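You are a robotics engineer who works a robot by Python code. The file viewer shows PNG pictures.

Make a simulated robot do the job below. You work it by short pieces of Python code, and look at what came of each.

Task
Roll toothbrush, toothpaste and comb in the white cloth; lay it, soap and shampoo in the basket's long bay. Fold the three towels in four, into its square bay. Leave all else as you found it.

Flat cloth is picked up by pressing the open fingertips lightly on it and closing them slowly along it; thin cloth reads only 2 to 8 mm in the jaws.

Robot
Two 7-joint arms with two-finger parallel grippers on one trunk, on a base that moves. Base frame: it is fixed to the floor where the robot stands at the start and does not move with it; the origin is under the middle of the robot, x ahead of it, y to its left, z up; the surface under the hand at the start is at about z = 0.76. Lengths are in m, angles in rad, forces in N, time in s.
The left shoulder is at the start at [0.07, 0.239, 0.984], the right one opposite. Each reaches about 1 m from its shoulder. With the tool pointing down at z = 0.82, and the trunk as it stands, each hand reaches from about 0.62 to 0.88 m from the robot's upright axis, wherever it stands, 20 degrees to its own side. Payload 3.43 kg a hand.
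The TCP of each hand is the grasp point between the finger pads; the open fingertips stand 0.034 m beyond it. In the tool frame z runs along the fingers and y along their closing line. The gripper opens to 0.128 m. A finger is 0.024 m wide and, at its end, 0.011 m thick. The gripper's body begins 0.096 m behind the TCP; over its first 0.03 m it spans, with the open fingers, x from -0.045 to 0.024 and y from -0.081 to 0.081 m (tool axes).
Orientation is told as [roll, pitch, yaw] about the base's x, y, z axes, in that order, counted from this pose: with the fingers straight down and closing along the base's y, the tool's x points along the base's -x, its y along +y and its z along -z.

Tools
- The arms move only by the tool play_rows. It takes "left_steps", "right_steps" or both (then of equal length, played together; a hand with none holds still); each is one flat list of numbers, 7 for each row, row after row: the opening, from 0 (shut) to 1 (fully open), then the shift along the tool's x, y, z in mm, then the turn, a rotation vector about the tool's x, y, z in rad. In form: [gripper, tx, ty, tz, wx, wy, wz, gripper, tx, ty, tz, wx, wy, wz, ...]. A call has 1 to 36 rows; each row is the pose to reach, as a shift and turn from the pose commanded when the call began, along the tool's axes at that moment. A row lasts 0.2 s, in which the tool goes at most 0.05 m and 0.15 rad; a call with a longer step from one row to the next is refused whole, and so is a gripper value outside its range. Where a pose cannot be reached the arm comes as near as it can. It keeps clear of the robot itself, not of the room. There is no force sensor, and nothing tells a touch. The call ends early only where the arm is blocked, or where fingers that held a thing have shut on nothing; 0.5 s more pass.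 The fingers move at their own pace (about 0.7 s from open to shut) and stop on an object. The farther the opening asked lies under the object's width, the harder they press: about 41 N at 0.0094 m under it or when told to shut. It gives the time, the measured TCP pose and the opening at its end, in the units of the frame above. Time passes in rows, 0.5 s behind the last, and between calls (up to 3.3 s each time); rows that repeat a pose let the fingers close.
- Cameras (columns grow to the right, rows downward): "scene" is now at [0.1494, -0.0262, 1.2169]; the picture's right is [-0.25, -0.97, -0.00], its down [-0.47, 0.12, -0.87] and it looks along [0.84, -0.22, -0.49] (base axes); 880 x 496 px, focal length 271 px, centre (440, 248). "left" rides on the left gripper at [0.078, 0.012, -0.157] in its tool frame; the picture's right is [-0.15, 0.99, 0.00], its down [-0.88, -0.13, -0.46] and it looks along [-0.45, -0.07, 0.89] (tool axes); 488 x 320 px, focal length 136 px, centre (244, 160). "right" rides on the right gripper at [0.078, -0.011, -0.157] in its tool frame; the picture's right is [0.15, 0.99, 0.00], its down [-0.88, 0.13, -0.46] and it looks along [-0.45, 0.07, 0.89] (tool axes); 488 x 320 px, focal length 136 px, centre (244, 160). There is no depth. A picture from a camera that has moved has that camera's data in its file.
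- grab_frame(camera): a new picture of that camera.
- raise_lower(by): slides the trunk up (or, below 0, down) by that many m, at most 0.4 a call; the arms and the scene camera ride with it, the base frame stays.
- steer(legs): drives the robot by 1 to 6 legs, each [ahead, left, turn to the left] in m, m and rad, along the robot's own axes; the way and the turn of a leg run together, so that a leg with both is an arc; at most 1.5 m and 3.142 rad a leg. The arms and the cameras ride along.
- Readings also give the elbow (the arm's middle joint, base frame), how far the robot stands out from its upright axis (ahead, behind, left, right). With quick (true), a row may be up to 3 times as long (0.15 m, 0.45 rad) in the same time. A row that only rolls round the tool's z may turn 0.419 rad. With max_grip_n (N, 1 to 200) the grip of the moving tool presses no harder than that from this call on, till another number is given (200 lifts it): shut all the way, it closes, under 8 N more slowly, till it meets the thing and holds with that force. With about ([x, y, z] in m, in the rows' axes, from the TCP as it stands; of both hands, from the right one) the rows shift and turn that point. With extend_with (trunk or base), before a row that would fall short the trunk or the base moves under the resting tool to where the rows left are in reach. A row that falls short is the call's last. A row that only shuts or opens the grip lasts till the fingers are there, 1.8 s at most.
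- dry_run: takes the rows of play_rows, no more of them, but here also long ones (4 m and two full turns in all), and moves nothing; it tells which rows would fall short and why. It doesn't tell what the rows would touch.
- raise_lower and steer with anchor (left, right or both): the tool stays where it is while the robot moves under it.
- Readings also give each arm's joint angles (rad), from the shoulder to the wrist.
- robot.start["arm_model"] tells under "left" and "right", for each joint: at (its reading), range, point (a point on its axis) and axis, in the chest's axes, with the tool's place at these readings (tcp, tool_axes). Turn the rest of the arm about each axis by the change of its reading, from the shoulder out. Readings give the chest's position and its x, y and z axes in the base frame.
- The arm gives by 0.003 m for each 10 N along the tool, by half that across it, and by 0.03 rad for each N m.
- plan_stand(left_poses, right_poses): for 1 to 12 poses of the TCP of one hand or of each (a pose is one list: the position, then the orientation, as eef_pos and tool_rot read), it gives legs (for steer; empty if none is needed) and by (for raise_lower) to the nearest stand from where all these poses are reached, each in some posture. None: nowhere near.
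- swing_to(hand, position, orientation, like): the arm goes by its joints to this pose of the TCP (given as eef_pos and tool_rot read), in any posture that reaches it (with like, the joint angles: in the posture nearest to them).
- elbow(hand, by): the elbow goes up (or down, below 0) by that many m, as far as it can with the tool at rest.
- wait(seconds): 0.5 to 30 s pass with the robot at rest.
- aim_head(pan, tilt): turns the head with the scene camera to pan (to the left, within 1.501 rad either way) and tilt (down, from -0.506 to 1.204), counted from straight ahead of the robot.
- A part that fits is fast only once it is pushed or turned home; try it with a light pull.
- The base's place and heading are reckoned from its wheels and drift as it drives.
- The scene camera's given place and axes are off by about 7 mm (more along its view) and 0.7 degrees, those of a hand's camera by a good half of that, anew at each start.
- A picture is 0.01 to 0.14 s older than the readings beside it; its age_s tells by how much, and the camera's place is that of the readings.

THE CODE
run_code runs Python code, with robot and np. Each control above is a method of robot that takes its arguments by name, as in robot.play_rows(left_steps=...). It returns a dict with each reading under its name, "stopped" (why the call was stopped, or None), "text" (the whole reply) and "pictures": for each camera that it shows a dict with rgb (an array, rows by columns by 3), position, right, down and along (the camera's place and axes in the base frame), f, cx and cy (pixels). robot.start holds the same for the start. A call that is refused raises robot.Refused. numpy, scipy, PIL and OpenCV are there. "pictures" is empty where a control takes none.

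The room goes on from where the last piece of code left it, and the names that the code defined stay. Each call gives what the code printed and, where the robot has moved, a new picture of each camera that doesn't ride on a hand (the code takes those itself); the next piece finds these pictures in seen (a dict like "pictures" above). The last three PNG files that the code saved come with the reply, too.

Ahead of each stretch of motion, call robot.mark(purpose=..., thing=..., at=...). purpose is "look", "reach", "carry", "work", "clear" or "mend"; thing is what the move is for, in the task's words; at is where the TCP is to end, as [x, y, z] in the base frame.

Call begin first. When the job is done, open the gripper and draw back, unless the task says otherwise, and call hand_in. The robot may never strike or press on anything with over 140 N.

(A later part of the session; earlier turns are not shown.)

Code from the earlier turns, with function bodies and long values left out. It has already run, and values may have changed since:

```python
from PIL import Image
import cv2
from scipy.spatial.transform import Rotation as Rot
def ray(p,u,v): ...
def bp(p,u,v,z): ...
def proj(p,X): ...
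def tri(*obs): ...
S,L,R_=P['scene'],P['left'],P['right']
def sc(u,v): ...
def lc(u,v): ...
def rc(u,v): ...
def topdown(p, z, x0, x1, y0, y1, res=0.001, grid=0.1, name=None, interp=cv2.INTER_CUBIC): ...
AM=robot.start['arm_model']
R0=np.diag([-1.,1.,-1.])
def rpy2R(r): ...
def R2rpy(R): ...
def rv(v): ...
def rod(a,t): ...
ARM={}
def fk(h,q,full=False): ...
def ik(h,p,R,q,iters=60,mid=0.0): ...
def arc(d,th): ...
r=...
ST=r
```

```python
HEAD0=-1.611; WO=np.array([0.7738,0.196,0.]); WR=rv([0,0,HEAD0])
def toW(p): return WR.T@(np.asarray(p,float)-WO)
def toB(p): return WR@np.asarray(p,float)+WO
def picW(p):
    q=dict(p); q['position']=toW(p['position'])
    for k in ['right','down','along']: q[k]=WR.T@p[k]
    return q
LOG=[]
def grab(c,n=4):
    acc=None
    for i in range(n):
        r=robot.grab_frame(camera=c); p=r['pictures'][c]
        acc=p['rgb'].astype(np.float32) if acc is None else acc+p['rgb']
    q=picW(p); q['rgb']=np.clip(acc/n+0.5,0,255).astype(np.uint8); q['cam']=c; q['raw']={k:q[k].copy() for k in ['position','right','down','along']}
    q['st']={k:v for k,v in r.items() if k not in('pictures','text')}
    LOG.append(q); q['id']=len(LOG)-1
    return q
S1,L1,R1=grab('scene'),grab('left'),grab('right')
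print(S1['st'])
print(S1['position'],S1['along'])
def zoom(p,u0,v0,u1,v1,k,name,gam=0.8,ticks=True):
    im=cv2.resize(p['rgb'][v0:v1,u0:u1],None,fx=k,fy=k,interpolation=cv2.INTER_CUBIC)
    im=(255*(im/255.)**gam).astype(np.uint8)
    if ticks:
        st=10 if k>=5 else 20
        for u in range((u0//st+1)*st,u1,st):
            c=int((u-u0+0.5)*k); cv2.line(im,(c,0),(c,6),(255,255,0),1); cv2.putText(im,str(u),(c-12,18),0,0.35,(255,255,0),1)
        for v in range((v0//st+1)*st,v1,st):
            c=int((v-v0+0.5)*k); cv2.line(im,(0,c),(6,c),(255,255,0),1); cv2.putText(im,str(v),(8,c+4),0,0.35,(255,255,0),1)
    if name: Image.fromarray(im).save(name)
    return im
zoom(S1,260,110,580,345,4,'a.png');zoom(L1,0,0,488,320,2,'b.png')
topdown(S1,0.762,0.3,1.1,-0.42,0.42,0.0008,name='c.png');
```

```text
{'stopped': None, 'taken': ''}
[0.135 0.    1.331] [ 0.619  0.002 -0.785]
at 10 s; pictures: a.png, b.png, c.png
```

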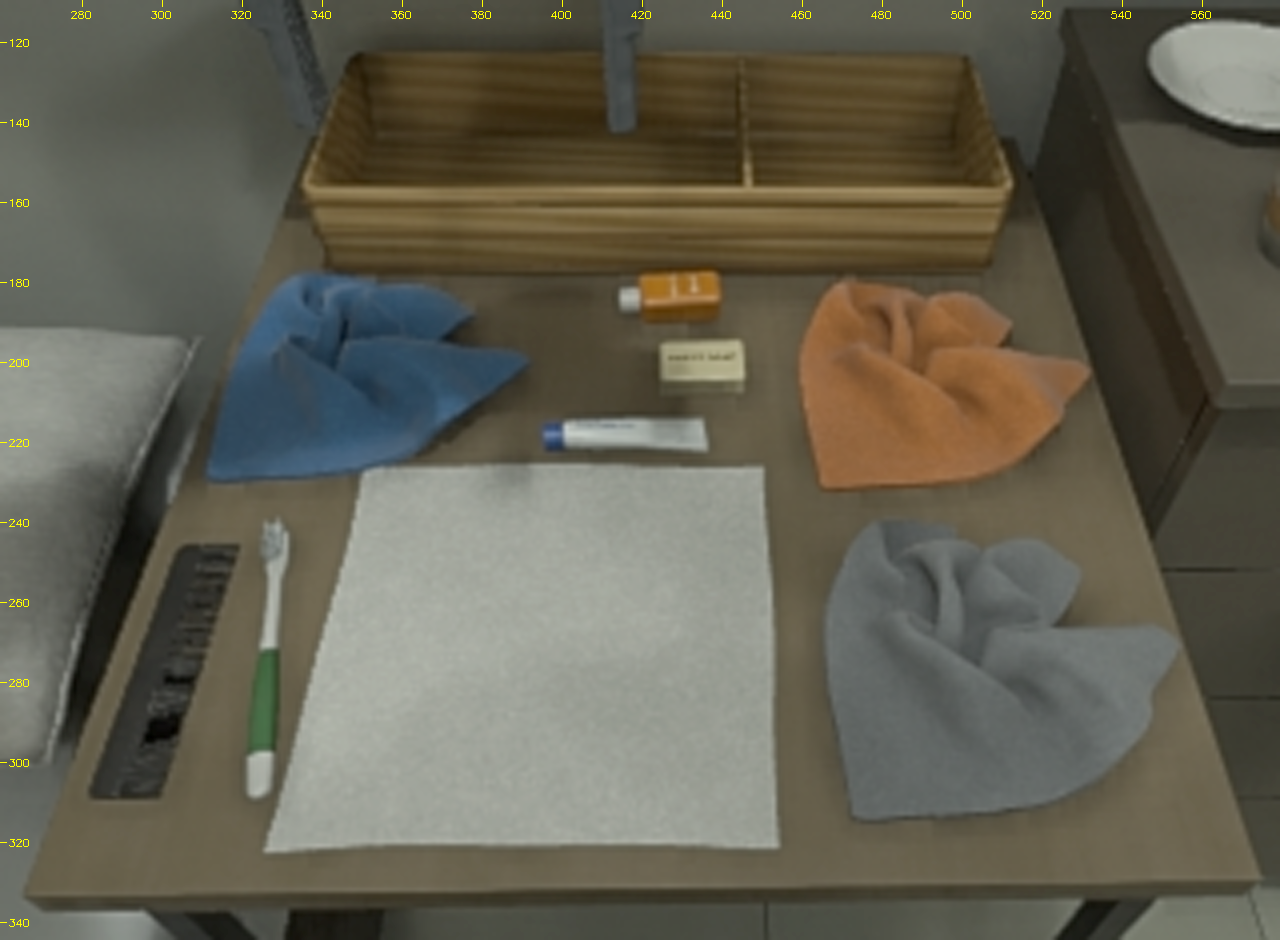

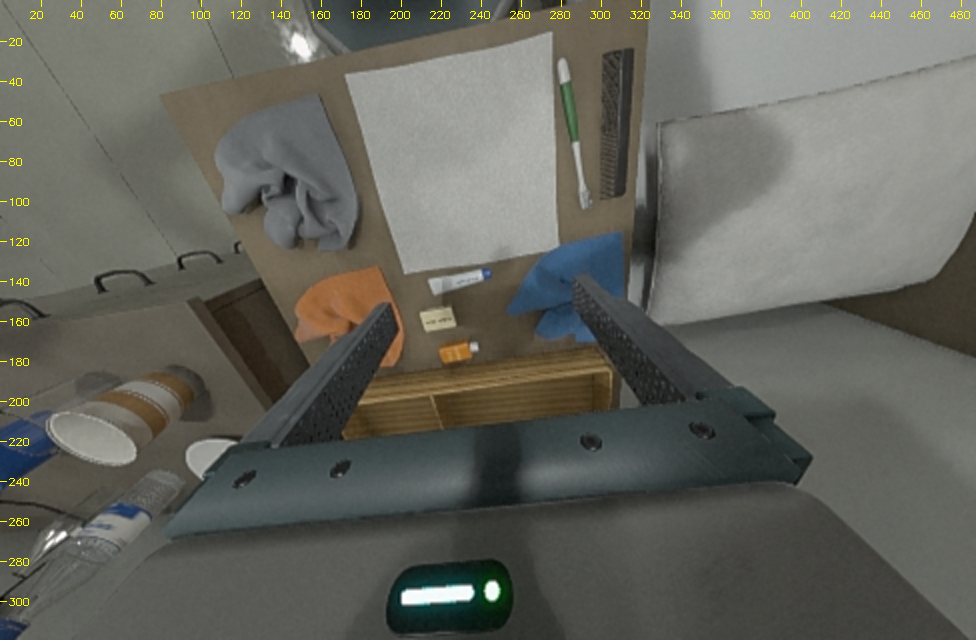

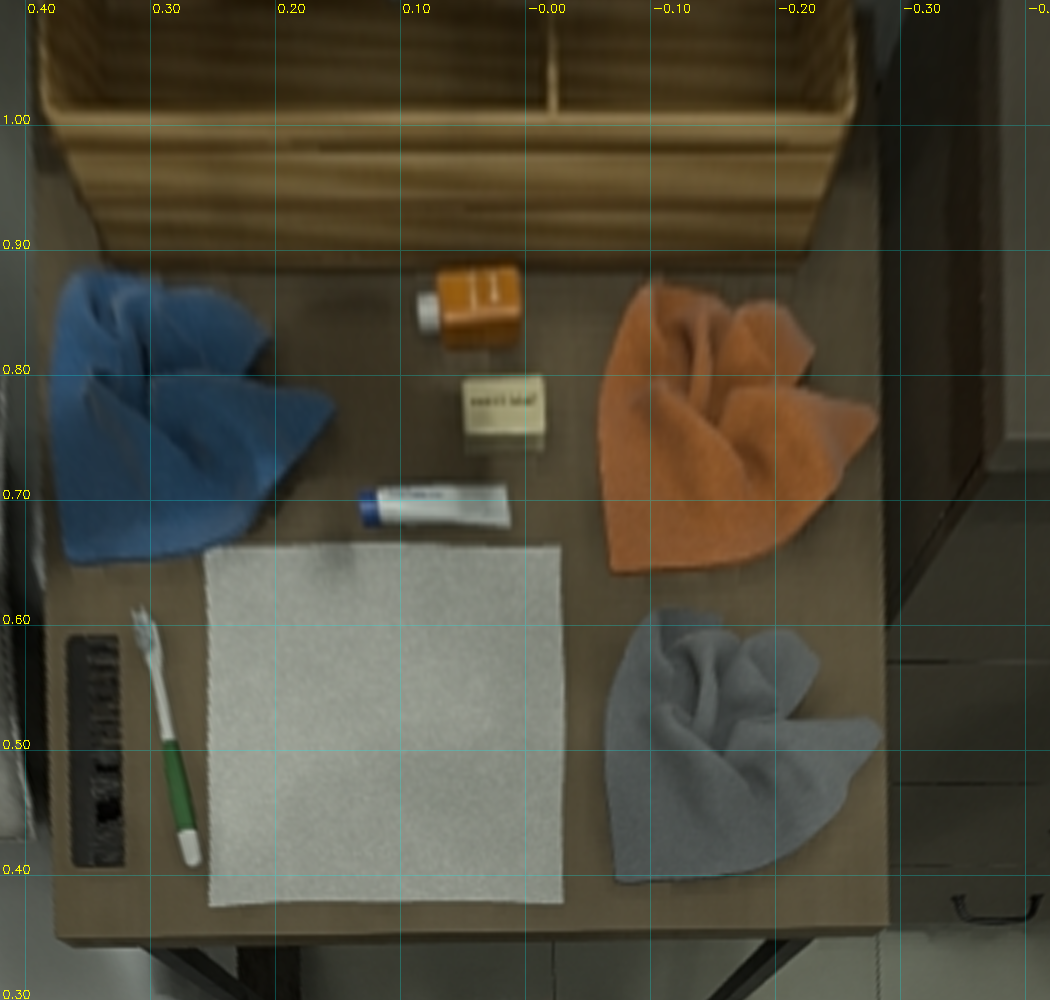

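```python
def poseW(st,h):
    return toW(st[h+'_eef_pos']), WR.T@rpy2R(st[h+'_tool_rot'])
def tipcorners(st,h,w=None):
    p,R=poseW(st,h); w=st[h+'_gripper_width'] if w is None else w
    out=[]
    for s in(-1,1):
        out.append([p+R@np.array([x,s*(w/2+y),0.034]) for x,y in [(-.012,0),(.012,0),(.012,.011),(-.012,.011)]])
    return np.array(out)
S0,L0,R0p=picW(S),picW(L),picW(R_)
for q,c in((S0,'scene'),(L0,'left'),(R0p,'right')):
    q['cam']=c; q['raw']={k:q[k].copy() for k in ['position','right','down','along']}; q['state']=robot.start
for q in (S1,L1,R1): q['state']=ST
def patch(p,uv,n=18,k=8,polys=None,label=''):
    u,v=int(round(uv[0])),int(round(uv[1]))
    big=cv2.copyMakeBorder(p['rgb'],n,n,n,n,cv2.BORDER_CONSTANT)
    u=int(np.clip(u,0,p['rgb'].shape[1]-1)); v=int(np.clip(v,0,p['rgb'].shape[0]-1))
    im=cv2.resize(big[v:v+2*n,u:u+2*n],None,fx=k,fy=k,interpolation=cv2.INTER_CUBIC)
    im=(255*(im/255.)**0.65).astype(np.uint8)
    u0,v0=u-n,v-n
    for uu in range((u0//5+1)*5,u0+2*n,5):
        c=int((uu-u0+0.5)*k); cv2.line(im,(c,0),(c,5),(255,255,0),1)
        if uu%10==0: cv2.putText(im,str(uu),(c-12,16),0,0.35,(255,255,0),1)
    for vv in range((v0//5+1)*5,v0+2*n,5):
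        c=int((vv-v0+0.5)*k); cv2.line(im,(0,c),(5,c),(255,255,0),1)
        if vv%10==0: cv2.putText(im,str(vv),(7,c+4),0,0.35,(255,255,0),1)
    for pl in (polys or []):
        pp=((proj(p,pl)-[u0,v0]+0.5)*k).astype(np.int32)
        if len(pp)==1: cv2.drawMarker(im,tuple(int(a) for a in pp[0]),(255,0,0),cv2.MARKER_CROSS,10,1)
        else: cv2.polylines(im,[pp],True,(255,0,0),1)
    cv2.putText(im,label+' o=%d,%d'%(u0,v0),(20,2*n*k-6),0,0.42,(0,255,0),1)
    return im
def sheet(ims,cols,name):
    while len(ims)%cols: ims.append(np.zeros_like(ims[0]))
    Image.fromarray(np.vstack([np.hstack(ims[i:i+cols]) for i in range(0,len(ims),cols)])).save(name)
def tipsheet(name):
    ims=[]
    for nm,p,hs in [('S0',S0,['left','right']),('S1',S1,['left','right']),('L1',L1,['left']),('R1',R1,['right'])]:
        for h in hs:
            for i,pl in enumerate(tipcorners(p['state'],h)):
                ims.append(patch(p,proj(p,pl).mean(0),polys=[pl],label=nm+h+str(i)))
    sheet(ims,4,name)
tipsheet('a.png')
zoom(R1,0,0,488,320,2,'b.png');
```

```text
at 10 s; pictures: a.png, b.png
```

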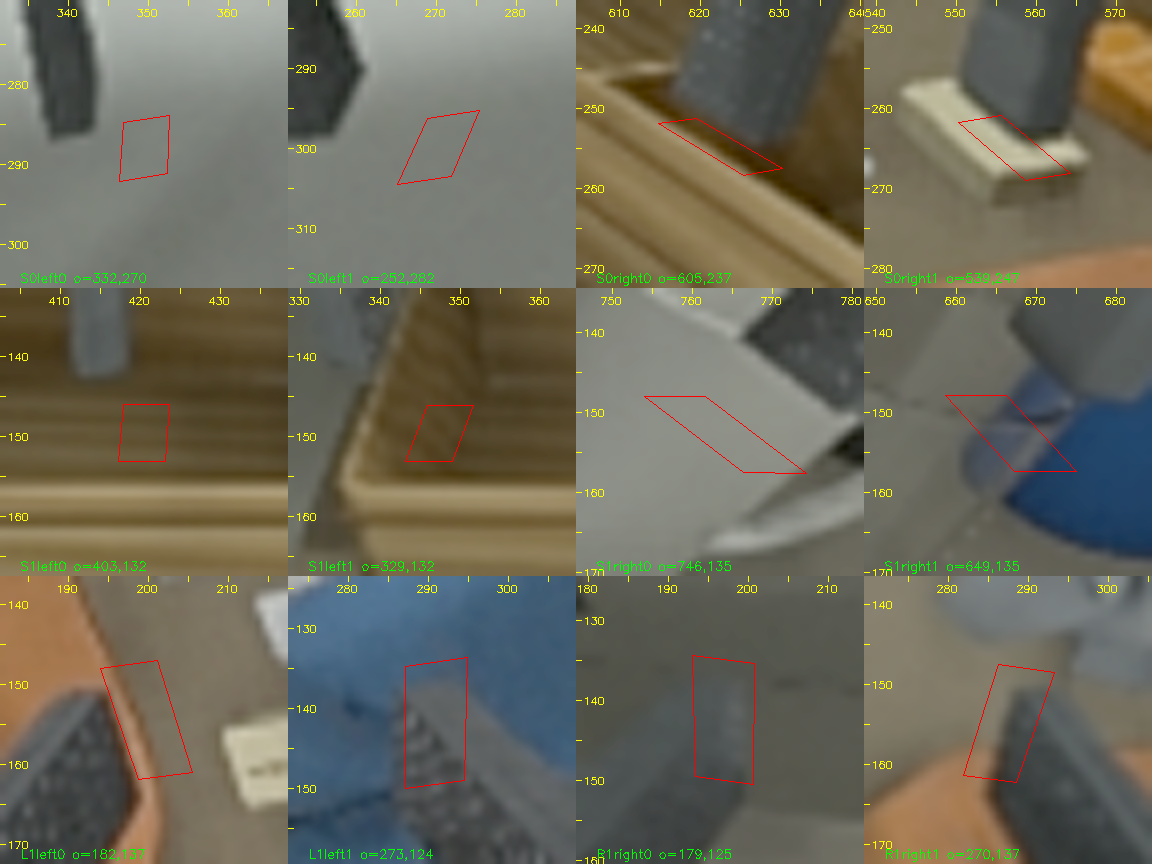

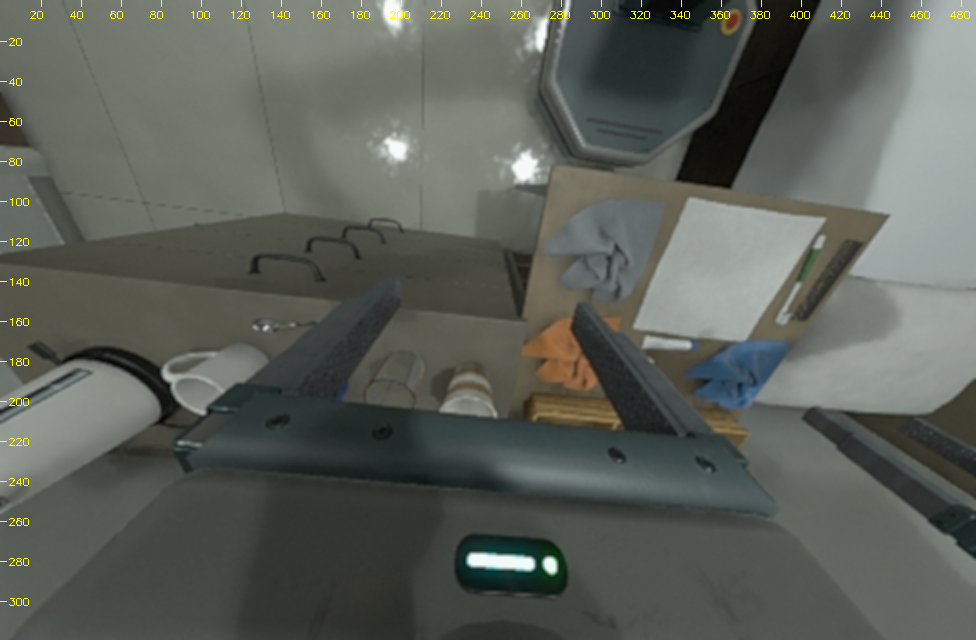

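```python
ims=[]
for lab,p,uv in [('S1 cNL',S1,(326,322)),('S1 cNR',S1,(454,321)),('S1 cFL',S1,(351,226)),('S1 cFR',S1,(450,226)),('S1 tNL',S1,(266,333)),('S1 tNR',S1,(574,329)),
 ('L1 cNL',L1,(275,16)),('L1 cNR',L1,(172,37)),('L1 cFL',L1,(278,124)),('L1 cFR',L1,(202,136)),('L1 tNL',L1,(322,3)),('L1 tNR',L1,(80,47)),
 ('R1 cNL',R1,(412,108)),('R1 cNR',R1,(343,98)),('R1 cFL',R1,(374,169)),('R1 cFR',R1,(316,163)),('R1 tNL',R1,(444,107)),('R1 tNR',R1,(276,83)),
 ('S1 gray',S1,(473,314)),('S1 or',S1,(464,231)),('S1 blue',S1,(312,229)),('L1 gray',L1,(158,47)),('L1 or',L1,(188,133)),('L1 blue',L1,(309,116))]:
    ims.append(patch(p,uv,n=12,k=9,label=lab))
sheet(ims,6,'a.png')
ims=[]
for lab,p,uv in [('S0 cNL',S0,(421,241)),('S0 cNR',S0,(437,290)),('S0 cFL',S0,(496,235)),('S0 cFR',S0,(533,278)),('S0 tNL',S0,(410,228)),('S0 tNR',S0,(457,381)),
 ('L0 cNR',L0,(146,178)),('L0 cFR',L0,(53,187)),('L0 tNR',L0,(101,68)),('L0 gray',L0,(131,166)),('L0 or',L0,(47,175)),('S0 gray',S0,(447,298)),
 ('R0 cNR',R0p,(295,191)),('R0 cFR',R0p,(220,180)),('R0 tNR',R0p,(331,122)),('R0 or',R0p,(228,172)),('S0 or',S0,(534,286)),('S0 blue',S0,(482,222)),
 ('R1 gray',R1,(330,100)),('R1 blue',R1,(393,170)),('S1 counter',S1,(565,206)),('R0 counter',R0p,(249,105)),('S0 counter',S0,(604,316)),('R1 counter',R1,(262,159))]:
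    ims.append(patch(p,uv,n=12,k=9,label=lab))
sheet(ims,6,'b.png')
ims=[]
for lab,p,uv in [('S0 L0',S0,(341,282)),('S0 L1',S0,(255,293)),('S0 R0',S0,(625,250)),('S0 R1',S0,(558,258)),('S1 L0',S1,(415,138)),('S1 L1',S1,(336,138)),('S1 R0',S1,(775,146)),('S1 R1',S1,(674,144)),('R0 R0',R0p,(197,143)),('R0 R1',R0p,(288,156)),('L0 L0',L0,(194,157)),('L0 L1',L0,(289,143))]:
    ims.append(patch(p,uv,n=14,k=10,label=lab))
sheet(ims,4,'c.png')
```

```text
at 10 s; pictures: a.png, b.png, c.png
```

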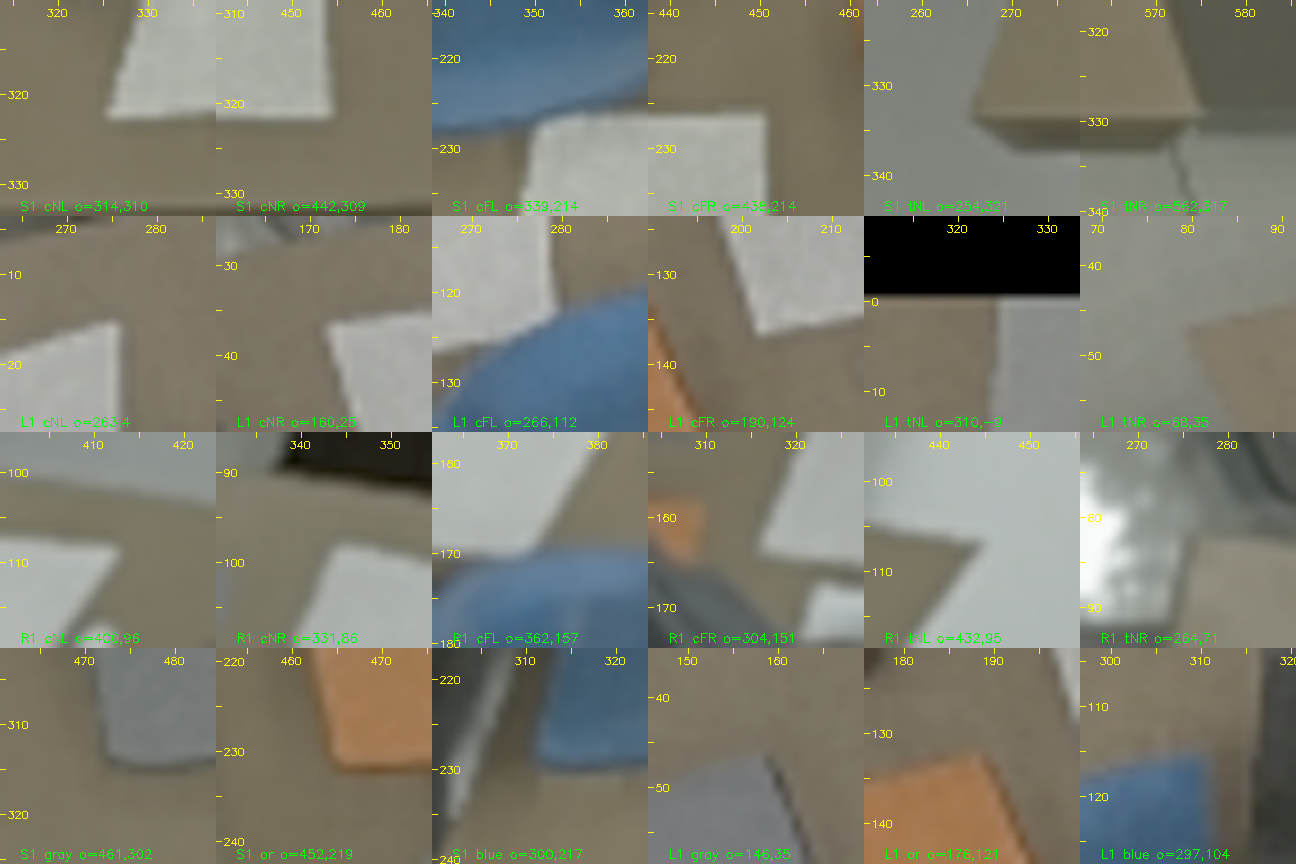

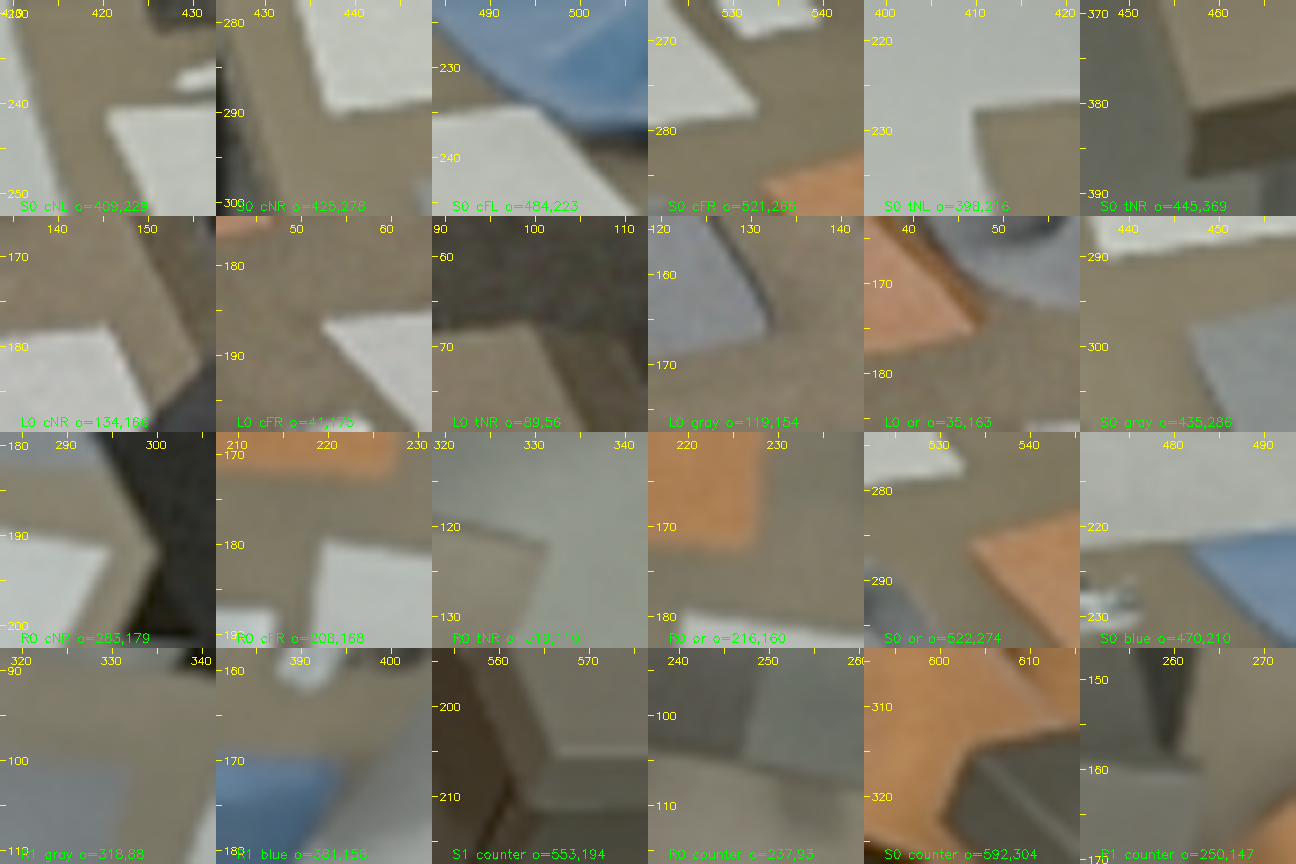

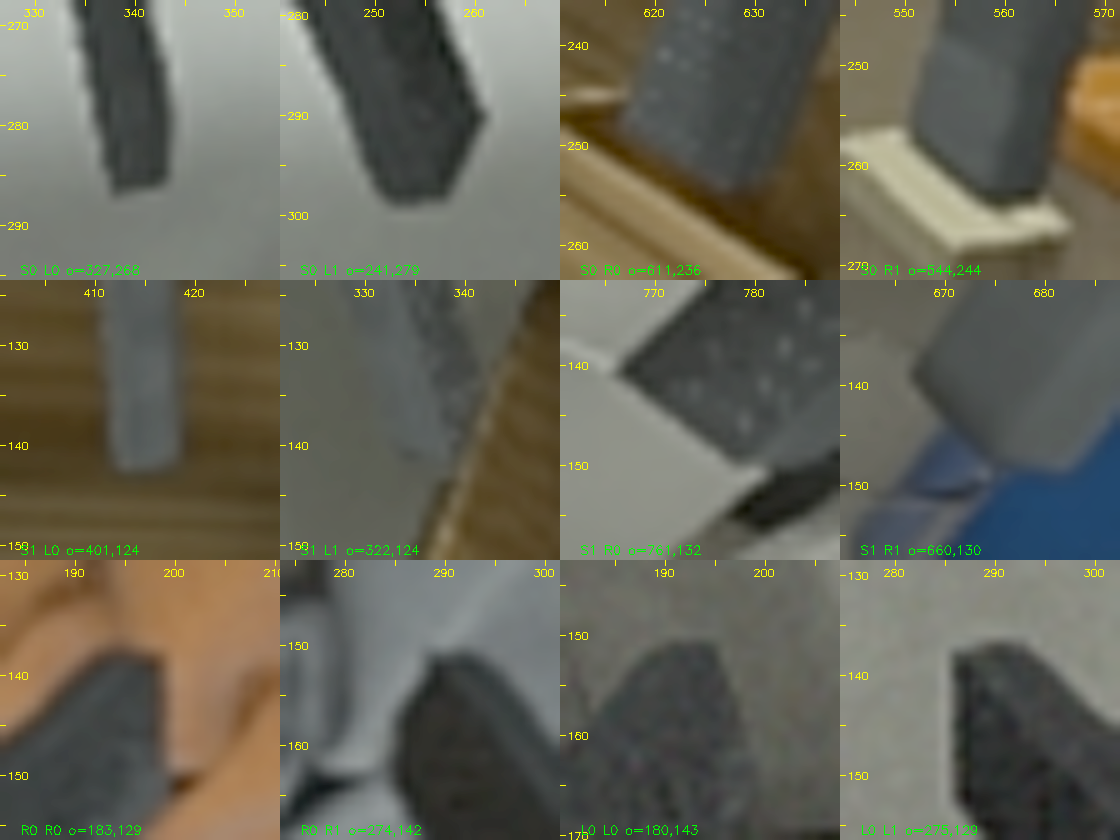

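```python
from scipy.optimize import least_squares
OBS={ 'cNL':[(S1,325.2,322.8),(L1,275.8,15.1),(R1,413.1,108.3),(S0,420.2,240.6)],
 'cNR':[(S1,454.4,321.7),(L1,171.7,36.5),(R1,343.7,97.8),(S0,437.1,290.3),(L0,145.4,177.7),(R0p,294.8,191.4)],
 'cFR':[(S1,450.6,226.1),(L1,201.6,136.8),(R1,315.6,163.7),(S0,533.2,278.1),(L0,51.9,185.9),(R0p,219.4,179.3)],
 'cFL':[(S1,350.2,226.2),(S0,494.9,234.4)],
 'tNL':[(S1,265.4,333.6),(R1,445.1,106.7),(S0,409.5,227.5)],
 'tNR':[(S1,575.4,329.4),(L1,79.2,46.7),(R1,275.2,81.9),(S0,457.2,380.9),(L0,99.4,67.3),(R0p,331.7,121.8)],
 'gray':[(S1,472.5,314.4),(L1,158.5,46.5),(L0,132.1,166.7),(S0,446.3,297.7),(R1,332.3,100.6)],
 'or':[(S1,464.7,231.6),(L1,188.4,132.3),(L0,47.4,175.5),(R0p,227.3,172.5),(S0,533.3,285.6)],
 'blue':[(S1,311.2,229.5),(L1,310.6,115.5),(S0,481.7,221.5),(R1,394.5,170.2)]}
# (pic,hand,side,near(+1)/far(-1),outer,u,v)
TOBS=[(S0,'left',-1,1,0,337.7,287.1),(S0,'left',-1,1,1,343.2,286.2),(S0,'left',1,1,1,251.5,299.3),(S0,'left',1,1,0,257.2,298.5),(S0,'left',1,-1,0,261.3,290.3),
(S0,'right',-1,-1,0,616.3,248.3),(S0,'right',-1,1,0,627,255),(S0,'right',-1,1,1,632,254),(S0,'right',1,-1,1,550.3,258),(S0,'right',1,1,1,559,264.3),(S0,'right',1,1,0,564,263.3),
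(S1,'left',-1,1,0,411.7,142.8),(S1,'left',-1,1,1,418.5,142.7),(S1,'right',-1,-1,0,766.2,140.7),(S1,'right',-1,1,0,778.3,150.1),(S1,'right',1,-1,1,666.3,139.1),(S1,'right',1,1,1,675.5,148.5),(S1,'right',1,1,0,683,148.5),
(R0p,'right',-1,1,0,199,137.7),(R0p,'right',-1,-1,0,199.2,151),(R0p,'right',1,1,0,288.5,150.7),(R0p,'right',1,-1,0,284.8,162.5),
(L0,'left',-1,1,0,195.1,150.8),(L0,'left',-1,-1,0,199,164),(L0,'left',1,1,0,285.8,137.8),(L0,'left',1,-1,0,285.8,152)]
CAL={c:np.zeros(8) for c in ['scene','left','right']}
def corr(p,c=None):
    c=CAL[p['cam']] if c is None else c
    r=p['raw']; M=np.stack([r['right'],r['down'],r['along']],1); u,_,vt=np.linalg.svd(M); M=u@vt
    M2=M@rv(c[3:6]); q=dict(p)
    q['position']=r['position']+M@c[:3]; q['right'],q['down'],q['along']=M2[:,0],M2[:,1],M2[:,2]
    q['f']=(270.9 if p['cam']=='scene' else 135.9)*(1+c[6])
    return q
ONTABLE={'cNL':0.002,'cNR':0.002,'cFR':0.002,'cFL':0.002,'tNL':0,'tNR':0}
def ba(fsig=0.0001,gsig=0.01,show=True):
    names=list(OBS); X0=np.array([bp(OBS[n][0][0],*OBS[n][0][1:],0.76) for n in names])
    def unpack(x): return {c:np.r_[x[7*i:7*i+7],0] for i,c in enumerate(['scene','left','right'])},x[21:24],x[24:28],x[28],x[29:].reshape(-1,3)
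    def res(x,det=False):
        cal,dr,g,zt,X=unpack(x); out=[];cache={}
        def cp(p):
            if id(p) not in cache: cache[id(p)]=corr(p,cal[p['cam']])
            return cache[id(p)]
        for n,Xi in zip(names,X):
            for p,u,v in OBS[n]:
                Y=Xi
                if p['state'] is robot.start: Y=rv([0,0,dr[2]])@Xi+[dr[0],dr[1],0]
                e=proj(cp(p),Y)-[u,v]; out+=list(e/0.5)
                if det: print(n,p['cam'],e,end='; ')
            if n in ONTABLE: out.append((Xi[2]-zt-ONTABLE[n])/0.001)
        for p,h,s,nr,o,u,v in TOBS:
            pp,R=poseW(p['state'],h); w=p['state'][h+'_gripper_width']
            Y=pp+R@np.array([nr*(0.012+g[0]),s*(w/2+g[1]+o*(0.011+g[2])),0.034+g[3]])
            e=proj(cp(p),Y)-[u,v]; out+=list(e/0.7)
            if det: print(p['cam'],h,s,e,end='; ')
        for c,sg in(('scene',1),('left',0.55),('right',0.55)):
            out+=list(cal[c][:7]/np.array([0.005*sg,0.005*sg,0.01*sg,0.009*sg,0.009*sg,0.009*sg,fsig]))
        out+=list(dr/[0.02,0.02,0.02])+list(g/gsig)
        return np.array(out)
    s=least_squares(res,np.r_[np.zeros(28),0.76,X0.ravel()],loss='soft_l1',x_scale=0.01)
    cal,dr,g,zt,X=unpack(s.x)
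    cov=np.linalg.inv(s.jac.T@s.jac)
    np.set_printoptions(precision=4)
    print('cost',s.cost,'n',len(s.fun)); print(cal,'\ndrift',dr,'finger',g,'zt',zt,'+-',np.sqrt(cov[28,28]))
    if show:
        for n,Xi in zip(names,X): print(n,Xi)
        np.set_printoptions(precision=1); res(s.x,True); print()
    np.set_printoptions(precision=4)
    return cal
cal=ba()
cal2=ba(fsig=0.03,show=False)
cal3=ba(gsig=0.0003,show=False)
```

```text
cost 22.601439302341895 n 168
{'scene': array([ 0.0026, -0.    ,  0.0183, -0.0121,  0.0128, -0.0092,  0.    ,  0.    ]), 'left': array([ 0.0034, -0.0014,  0.0033,  0.0017,  0.0117,  0.0014, -0.    ,  0.    ]), 'right': array([-0.0009, -0.0023,  0.0007,  0.0005,  0.0023,  0.0044, -0.    ,  0.    ])} 
drift [ 0.0013 -0.0129 -0.0148] finger [-0.0009  0.0009 -0.0012 -0.0053] zt 0.7630111751036815 +- 0.0025056356852811838
cNL [0.3691 0.231  0.7655]
cNR [ 0.3732 -0.0417  0.7652]
cFR [ 0.6463 -0.0396  0.7649]
cFL [0.643  0.2342 0.7649]
tNL [0.3461 0.3487 0.7632]
tNR [ 0.3591 -0.2961  0.7625]
gray [ 0.3887 -0.0813  0.7701]
or [ 0.6237 -0.0767  0.7702]
blue [0.6263 0.3335 0.7694]
cNL scene [0.2 0. ]; cNL left [ 0.6 -0.1]; cNL right [-0.2 -0. ]; cNL scene [0.  0.3]; cNR scene [0.4 0.1]; cNR left [0.1 0.1]; cNR right [0.1 0.1]; cNR scene [-0.  -0.1]; cNR left [0.2 0.2]; cNR right [-0.2 -0.3]; cFR scene [0.2 0.3]; cFR left [ 0.2 -0.1]; cFR right [-0.1  0.1]; cFR scene [ 0.1 -0.1]; cFR left [-0.1  0.1]; cFR right [0.  0.1]; cFL scene [0.1 0. ]; cFL scene [-0.  -0.2]; tNL scene [-0.1  0.1]; tNL right [-0.1 -0.2]; tNL scene [ 0.3 -0. ]; tNR scene [-0.1  0.1]; tNR left [-0.3  0.3]; tNR right [ 0.8 -0.1]; tNR scene [ 0.2 -0. ]; tNR left [-0.   0.1]; tNR right [ 0.3 -0.2]; gray scene [ 0.6 -0.2]; gray left [ 0.2 -0.4]; gray left [0.2 0.1]; gray scene [0.1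 0.1]; gray right [0.1 0.3]; or scene [ 0.2 -0.1]; or left [0.5 0.1]; or left [-0.1 -0.1]; or right [ 0.  -0.1]; or scene [-0.5 -0. ]; blue scene [ 0.1 -0.2]; blue left [-0.  -0.1]; blue scene [-0.2  0.7]; blue right [0.2 0.3]; scene left -1 [-0.3 -0.1]; scene left -1 [-0.1 -0. ]; scene left 1 [-0.6  0.1]; scene left 1 [ 0.2 -0. ]; scene left 1 [-0.1  0.2]; scene right -1 [ 0.3 -0.2]; scene right -1 [-0.2 -0.8]; scene right -1 [-0.7 -0.4]; scene right 1 [-0.2 -0.4]; scene right 1 [-0.8  0.3]; scene right 1 [-0.7  0.5]; scene left -1 [ 0.9 -0.3]; scene left -1 [-0.4 -0.1]; scene right -1 [0.2 0.2]; scene right -1 [ 0.3 -0.1]; scene right 1 [0.6 0.2]; scene right 1 [-0.1 -0.1]; scene right 1 [-0.4  0. ]; right right -1 [ 0.  -0.3]; right right -1 [-0.1  0.8]; right right 1 [-0.1 -1.1]; right right 1 [-0.6  0.3]; left left -1 [-0.3 -0.4]; left left -1 [ 0.3 -0.3]; left left 1 [-0.6 -0.1]; left left 1 [-0.5  0.2]; 
cost 21.917459405668435 n 168
{'scene': array([ 0.003 , -0.0011,  0.0143, -0.0127,  0.0121, -0.0089,  0.0083,  0.    ]), 'left': array([ 0.0033, -0.0011,  0.0028,  0.0012,  0.0118,  0.001 ,  0.0018,  0.    ]), 'right': array([-0.0009, -0.0021,  0.0003, -0.0003,  0.0024,  0.0044,  0.0008,  0.    ])} 
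drift [ 0.0005 -0.0126 -0.0143] finger [-0.0009  0.0007 -0.0011 -0.0063] zt 0.7634012657437169 +- 0.002537886572798507
cost 30.79869906295989 n 168
{'scene': array([ 0.0033,  0.0026,  0.0216, -0.0156,  0.0116, -0.0103,  0.    ,  0.    ]), 'left': array([ 0.0035, -0.0031,  0.0084,  0.0056,  0.0119,  0.0007, -0.    ,  0.    ]), 'right': array([-0.0009, -0.0043,  0.0059,  0.0027,  0.0028,  0.003 , -0.    ,  0.    ])} 
drift [ 0.0025 -0.0129 -0.0146] finger [-0.0007  0.0003 -0.0002 -0.0001] zt 0.7569389589189216 +- 0.0016119773594210404
at 10 s; pictures: none, as the robot has not moved
```

```python
CAL={c:0.65*cal[c]+0.35*cal3[c] for c in cal}
ZT=0.7605
_grab=grab
def grab(c,n=4):
    q=_grab(c,n); q['state']=ST; return corr(q)
S1c,L1c,R1c=corr(S1),corr(L1),corr(R1)
def td(p,z,x0,x1,y0,y1,res=0.0006,grid=0.05,name=None,gam=0.75):
    q=dict(p); q['rgb']=(255*(p['rgb']/255.)**gam).astype(np.uint8)
    return topdown(q,z,x0,x1,y0,y1,res,grid,name)
td(S1c,ZT+0.003,0.32,0.9,-0.32,0.38,name='a.png'); td(L1c,ZT+0.003,0.32,0.9,-0.32,0.38,name='b.png')
def S0corr():
    q=corr(S0); Rr=rv([0,0,0.0147]); q['position']=Rr@(q['position']-[0.0017,-0.0129,0])
    for k in['right','down','along']: q[k]=Rr@q[k]
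    return q
S0c=S0corr()
print('basket rim front right',tri((S1c,512,156),(S0c,667,290)))
print('basket rim front left',tri((S1c,336,156),(S0c,540,207)))
print('divider front',tri((S1c,446.5,156),(S0c,606,246)))
print('divider back',tri((S1c,445,124),(S0c,659,241)))
print('back left',tri((S1c,349,123),(S0c,584,201)))
print('bottom front',bp(S1c,341,177,ZT),bp(S1c,507,177,ZT))
zoom(L1,190,10,330,200,6,'c.png');
```

```text
basket rim front right (array([ 0.8571, -0.2241,  0.8384]), [array([-0.2,  1.6]), array([ 1.8, -1.5])])
basket rim front left (array([0.8495, 0.3006, 0.8335]), [array([0.2, 2.2]), array([ 1.1, -1.3])])
divider front (array([ 0.862 , -0.0281,  0.8371]), [array([-0. ,  0.2]), array([ 0.1, -0.1])])
divider back (array([ 1.0485, -0.0254,  0.8352]), [array([-0.1,  0.7]), array([ 0.6, -0.6])])
back left (array([1.0327, 0.2975, 0.8434]), [array([0. , 0.4]), array([ 0.2, -0.3])])
bottom front [0.8551 0.3076 0.7605] [ 0.8658 -0.2275  0.7605]
at 10 s; pictures: a.png, b.png, c.png
```

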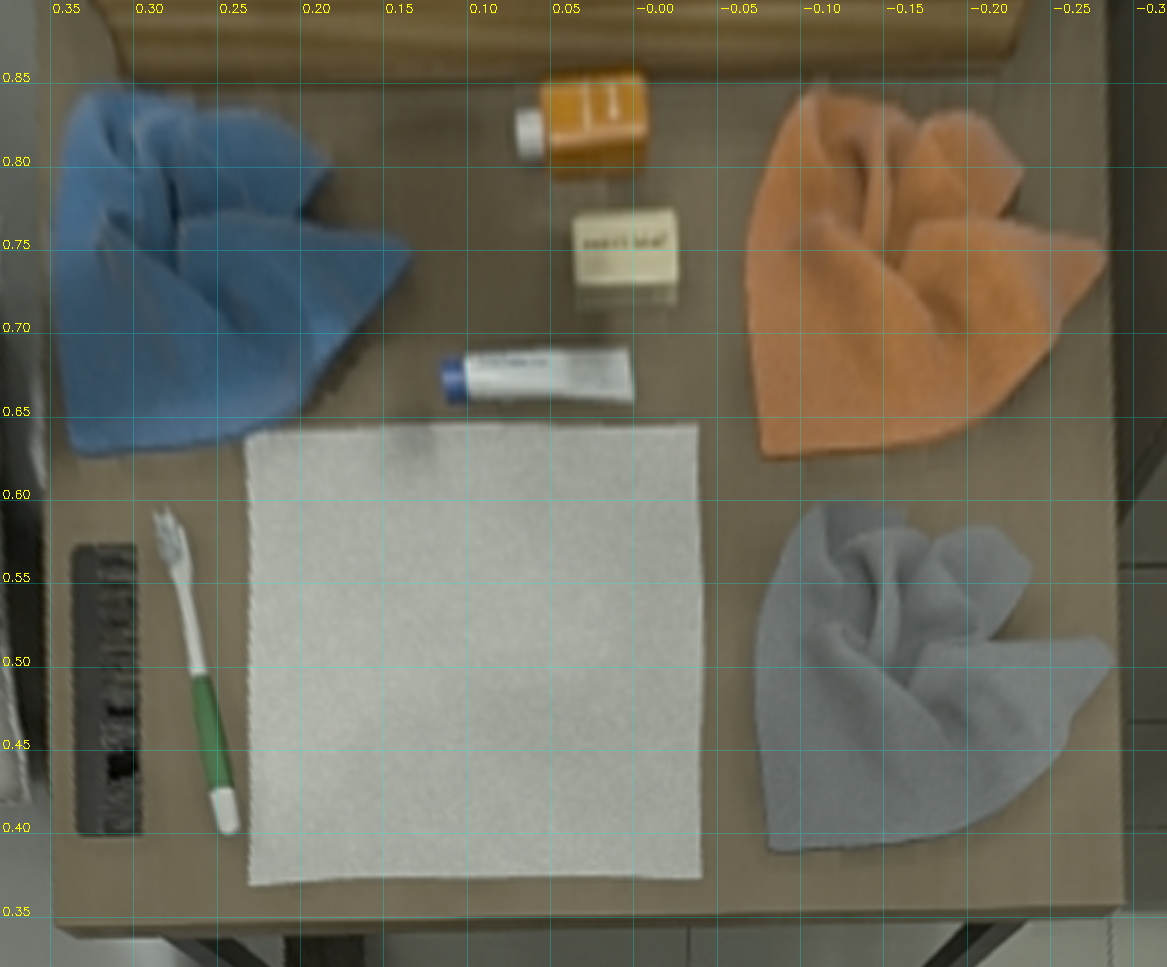

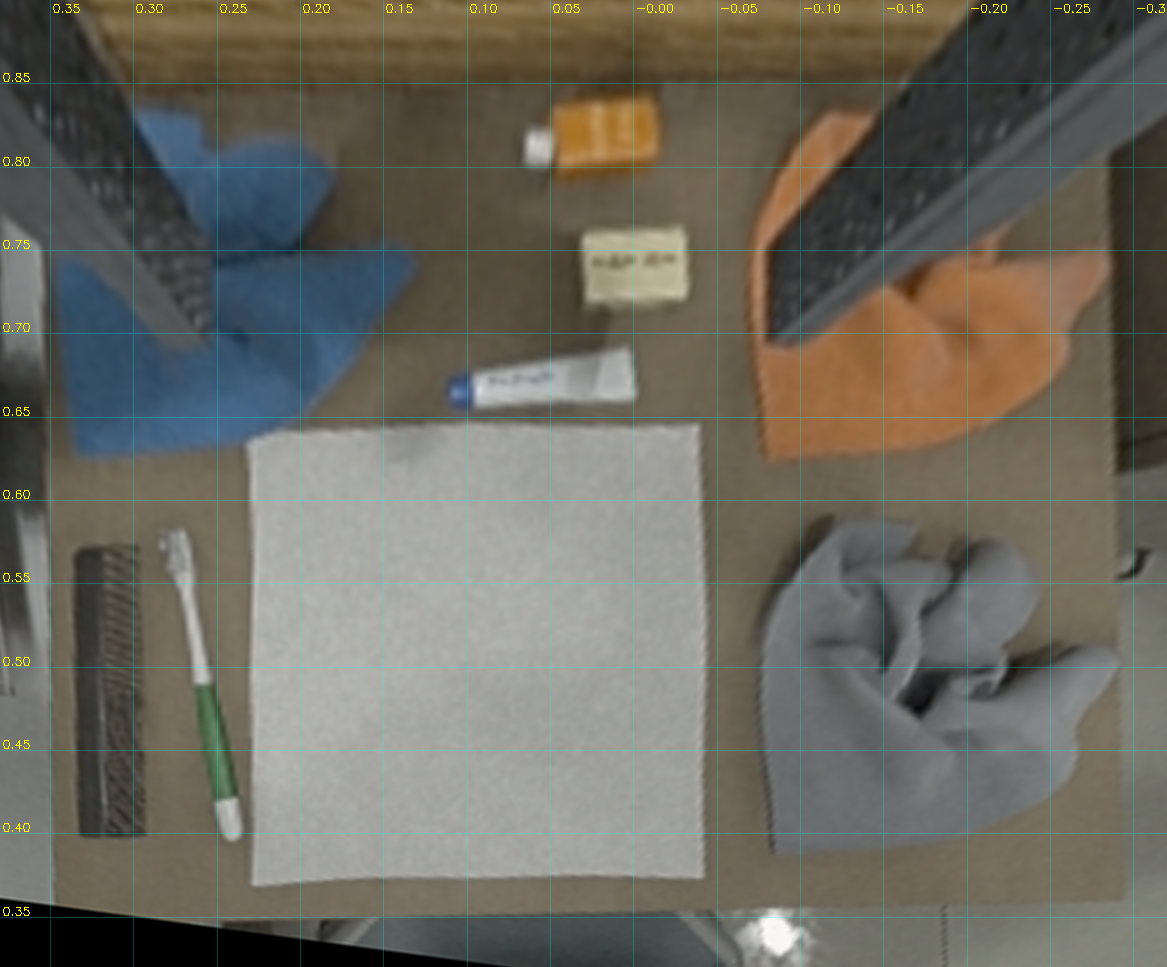

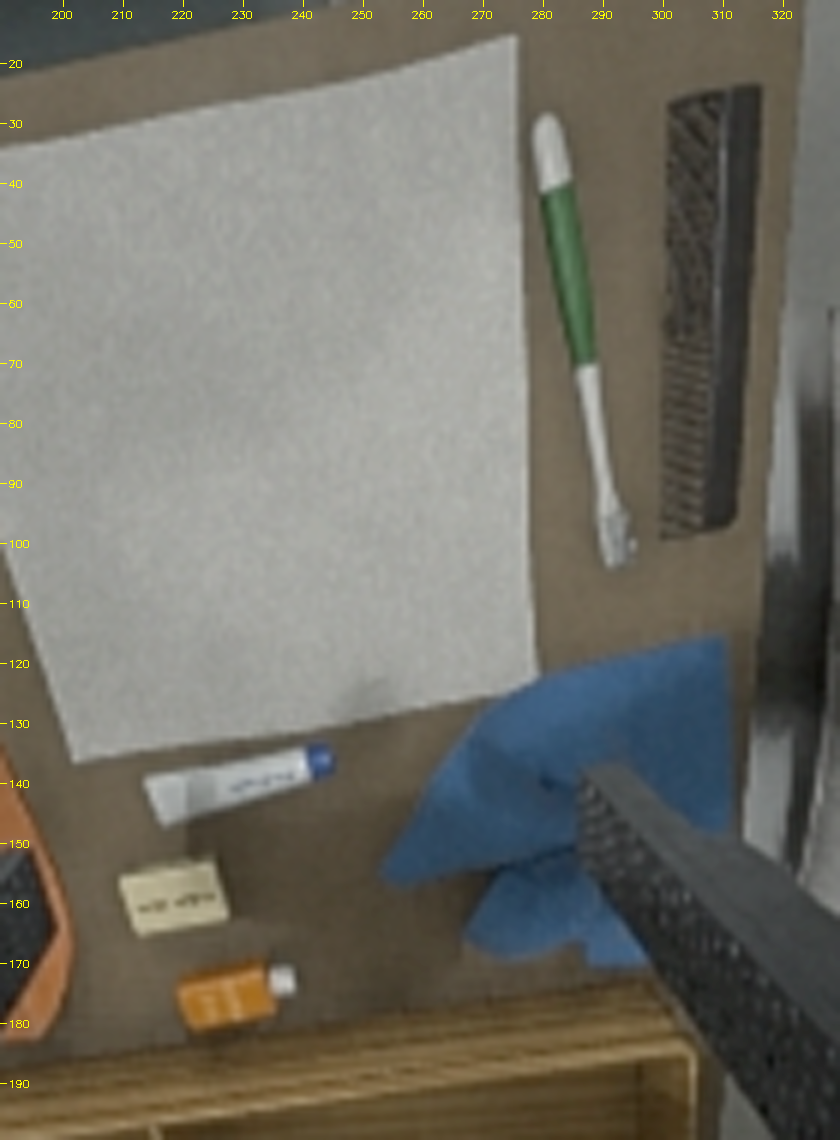

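```python
from scipy.interpolate import PchipInterpolator
from scipy.spatial.transform import Slerp
TIP=0.034
def ori(yaw,lean=(0,0)):
    # yaw in deg; lean = (deg toward +x, deg toward +y) of the hand's top
    return rv(np.radians([-lean[1],lean[0],0]))@rv([0,0,np.radians(yaw)])@R0
CMD={}
def sync(hs=('left','right')):
    for h in hs:
        p,R=poseW(ST,h); g=CMD[h][2] if h in CMD else 0.128
        CMD[h]=(p+R[:,2]*TIP,R,g)
sync()
def tipW(h):
    p,R=poseW(ST,h); return p+R[:,2]*TIP
def path(h,wps):
    # wps: list of (rows, tip pos or None, R or None, opening in m or None); smooth (pchip) through them
    p,R,g=CMD[h]; ts=[0];Ps=[p];Rs=[R];Gs=[g]
    for n,pp,RR,gg in wps:
        ts.append(ts[-1]+n); Ps.append(Ps[-1] if pp is None else np.array(pp,float)); Rs.append(Rs[-1] if RR is None else RR); Gs.append(Gs[-1] if gg is None else gg)
    t=np.arange(1,ts[-1]+1)
    def ip(Y):
        Y=np.array(Y,float); return PchipInterpolator([-1]+ts+[ts[-1]+1],np.concatenate([Y[:1],Y,Y[-1:]]),axis=0)(t)
    Pp=ip(Ps)
    ang=np.r_[0,np.cumsum([np.linalg.norm(Rot.from_matrix(a.T@b).as_rotvec())+1e-7 for a,b in zip(Rs[:-1],Rs[1:])])]
    Rr=Slerp(ang,Rot.from_matrix(np.array(Rs)))(np.clip(ip(ang),0,ang[-1])).as_matrix()
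    return list(zip(Pp,Rr,np.interp(t,ts,Gs)))
def rows(h,seq):
    p0,R0_,_=CMD[h]; c0=p0-R0_[:,2]*TIP; out=[]
    for p,R,g in seq:
        c=p-R[:,2]*TIP
        out+=[float(np.clip(g/0.128,0,1))]+list(map(float,1000*R0_.T@(c-c0)))+list(map(float,Rot.from_matrix(R0_.T@R).as_rotvec()))
    return out
def steps(h,seq):
    s=[CMD[h]]+list(seq)
    return max(np.linalg.norm((b[0]-b[1][:,2]*TIP)-(a[0]-a[1][:,2]*TIP)) for a,b in zip(s,s[1:])),max(np.linalg.norm(Rot.from_matrix(a[1].T@b[1]).as_rotvec()) for a,b in zip(s,s[1:]))
def rep():
    for h in('left','right'):
        p,R=poseW(ST,h); t=p+R[:,2]*TIP
        print(h,'tip',t,'err mm',np.round(1000*(t-CMD[h][0]),1),'rot err',np.round(Rot.from_matrix(R@CMD[h][1].T).as_rotvec(),3),'w',ST[h+'_gripper_width'],'q',np.round(ST[h+'_joint angles'],2),'elb',np.round(toW(ST[h+'_elbow']),2))
    print('t',ST['t'],'chest',toW(ST['chest position']),'stopped',ST['stopped'],[l for l in ST['text'].split('\n') if ':' not in l or l.split(':')[0] not in ST])
def play(left=None,right=None,dry=False,raw=False,quiet=False,**kw):
    global ST
    seqs={h:(w if raw else path(h,w)) for h,w in(('left',left),('right',right)) if w is not None}
    n=max(len(s) for s in seqs.values())
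    for h in seqs: seqs[h]=seqs[h]+[seqs[h][-1]]*(n-len(seqs[h]))
    args={h+'_steps':rows(h,s) for h,s in seqs.items()}
    mx={h:steps(h,s) for h,s in seqs.items()}
    d=robot.dry_run(**args)['text']
    lim=(0.15,0.45) if kw.get('quick') else (0.05,0.15)
    ok=d.strip().startswith('every row is in reach') and all(a<=lim[0] and b<=lim[1] for a,b in mx.values())
    if dry or not ok:
        print('rows',n,'max step',{h:np.round(v,3) for h,v in mx.items()},d)
        if not dry: raise RuntimeError('not played')
        return seqs
    ST=robot.play_rows(**args,**kw)
    for h in seqs: CMD[h]=seqs[h][-1]
    if not quiet or ST['stopped']: rep()
    if ST['stopped']:
        raise RuntimeError('stopped: '+str(ST['stopped']))
def mark(purpose,thing,tip,R=None):
    R=R0 if R is None else R
    robot.mark(purpose=purpose,thing=thing,at=[round(float(a),3) for a in toB(np.array(tip)-R[:,2]*TIP)])
mark('reach','comb',[0.485,0.316,ZT+0.045])
play(left=[(7,[0.51,0.28,0.92],ori(0),0.09),(6,[0.485,0.316,ZT+0.045],ori(0.5),0.056)],
     right=[(13,[0.60,-0.17,0.93],ori(70),0.05)])
Lp=grab('left'); Rp=grab('right'); Sp=grab('scene')
zoom(Lp,0,0,488,320,2,'a.png'); zoom(Rp,0,0,488,320,2,'b.png')
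td(Lp,ZT+0.003,0.36,0.62,0.18,0.38,res=0.0003,grid=0.02,name='c.png');
```

```text
rows 13 max step {'left': array([0.044, 0.002]), 'right': array([0.036, 0.141])} right hand would fall short: row 10, 11, 12, 13 (row 10: joint 7 at its end (1 is at the shoulder); short by 0.007 m and 0.035 rad; another posture of the arm reaches the last pose; with extend_with the robot looks for a place from which the rows are in reach)
Traceback (most recent call last):
  File "code13", line 65, in <module>
    play(left=[(7,[0.51,0.28,0.92],ori(0),0.09),(6,[0.485,0.316,ZT+0.045],ori(0.5),0.056)],
    ~~~~^^^^^^^^^^^^^^^^^^^^^^^^^^^^^^^^^^^^^^^^^^^^^^^^^^^^^^^^^^^^^^^^^^^^^^^^^^^^^^^^^^^
  File "code13", line 54, in play
    if not dry: raise RuntimeError('not played')
                ^^^^^^^^^^^^^^^^^^^^^^^^^^^^^^^^
RuntimeError: not played
at 10 s; pictures: scene
```

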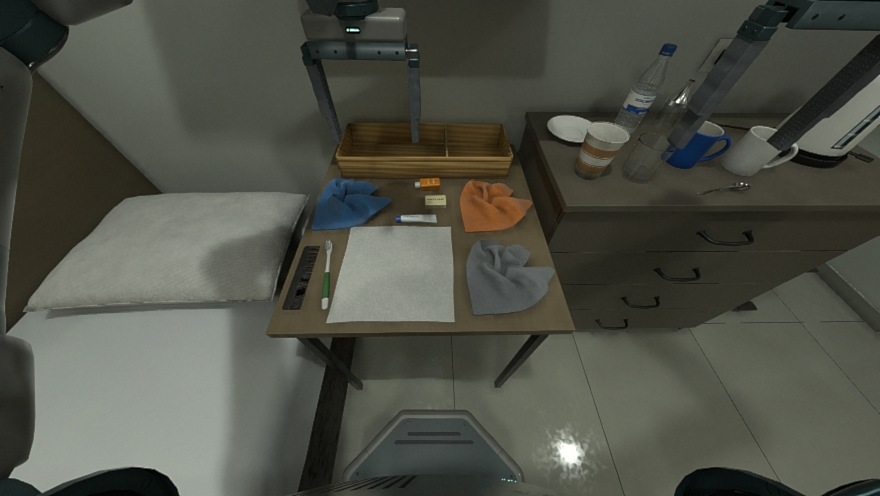

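```python
def chestW():
    A=np.array(ST['chest axes']).T; u,_,vt=np.linalg.svd(A); return toW(ST['chest position']),WR.T@(u@vt)
def ikW(h,tip,R,q=None,mid=0.3,dz=0,dxy=(0,0)):
    c,A=chestW(); c=c+[dxy[0],dxy[1],dz]; q=ST[h+'_joint angles'] if q is None else q
    return ik(h,A.T@(np.array(tip)-R[:,2]*TIP-c),A.T@R,q,mid=mid)
def fkW(h,q):
    c,A=chestW(); p,R,pts,_=fk(h,q,True); return c+A@(p+R[:,2]*TIP),A@R,c+pts@A.T
print('model check',fkW('right',ST['right_joint angles'])[0],tipW('right'),fkW('left',ST['left_joint angles'])[0],tipW('left'))
qt,e=ikW('right',[0.60,-0.15,0.93],ori(90),[1.6,0.5,-1.7,1.6,1.5,-1.6,-0.3]); print(qt,e)
q0=np.array(ST['right_joint angles'])
for k in np.linspace(0,1,9):
    p,R,pts=fkW('right',q0+(qt-q0)*k); print(round(k,2),p,pts[3],pts[5])
```

```text
model check [ 0.4794 -0.3914  1.1146] [ 0.4823 -0.3925  1.1113] [0.5977 0.1086 1.0453] [0.6014 0.1077 1.0425]
[ 1.7604  0.585  -1.6666  1.7652  1.7275 -1.5497 -0.3999] 3.3283042777469555e-05
0.0 [ 0.4794 -0.3914  1.1146] [ 0.2179 -0.5973  1.3177] [ 0.4779 -0.3917  1.3846]
0.12 [ 0.5013 -0.2314  1.1364] [ 0.2477 -0.5823  1.32  ] [ 0.5007 -0.364   1.3716]
0.25 [ 0.5342 -0.1079  1.2093] [ 0.2784 -0.5661  1.3175] [ 0.5223 -0.3349  1.355 ]
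0.38 [ 0.6022 -0.0462  1.2866] [ 0.3092 -0.5488  1.3099] [ 0.5422 -0.3049  1.335 ]
0.5 [ 0.6978 -0.0421  1.312 ] [ 0.3395 -0.5303  1.2974] [ 0.5597 -0.2742  1.312 ]
0.62 [ 0.7801 -0.0708  1.2549] [ 0.3683 -0.5109  1.28  ] [ 0.5746 -0.243   1.2865]
0.75 [ 0.7993 -0.1043  1.1324] [ 0.395  -0.4905  1.258 ] [ 0.5863 -0.2117  1.2589]
0.88 [ 0.7313 -0.129   1.0027] [ 0.4188 -0.4694  1.2318] [ 0.5948 -0.1807  1.2299]
1.0 [ 0.6  -0.15  0.93] [ 0.4391 -0.4475  1.2019] [ 0.6  -0.15  1.2 ]
at 10 s; pictures: none, as the robot has not moved
```

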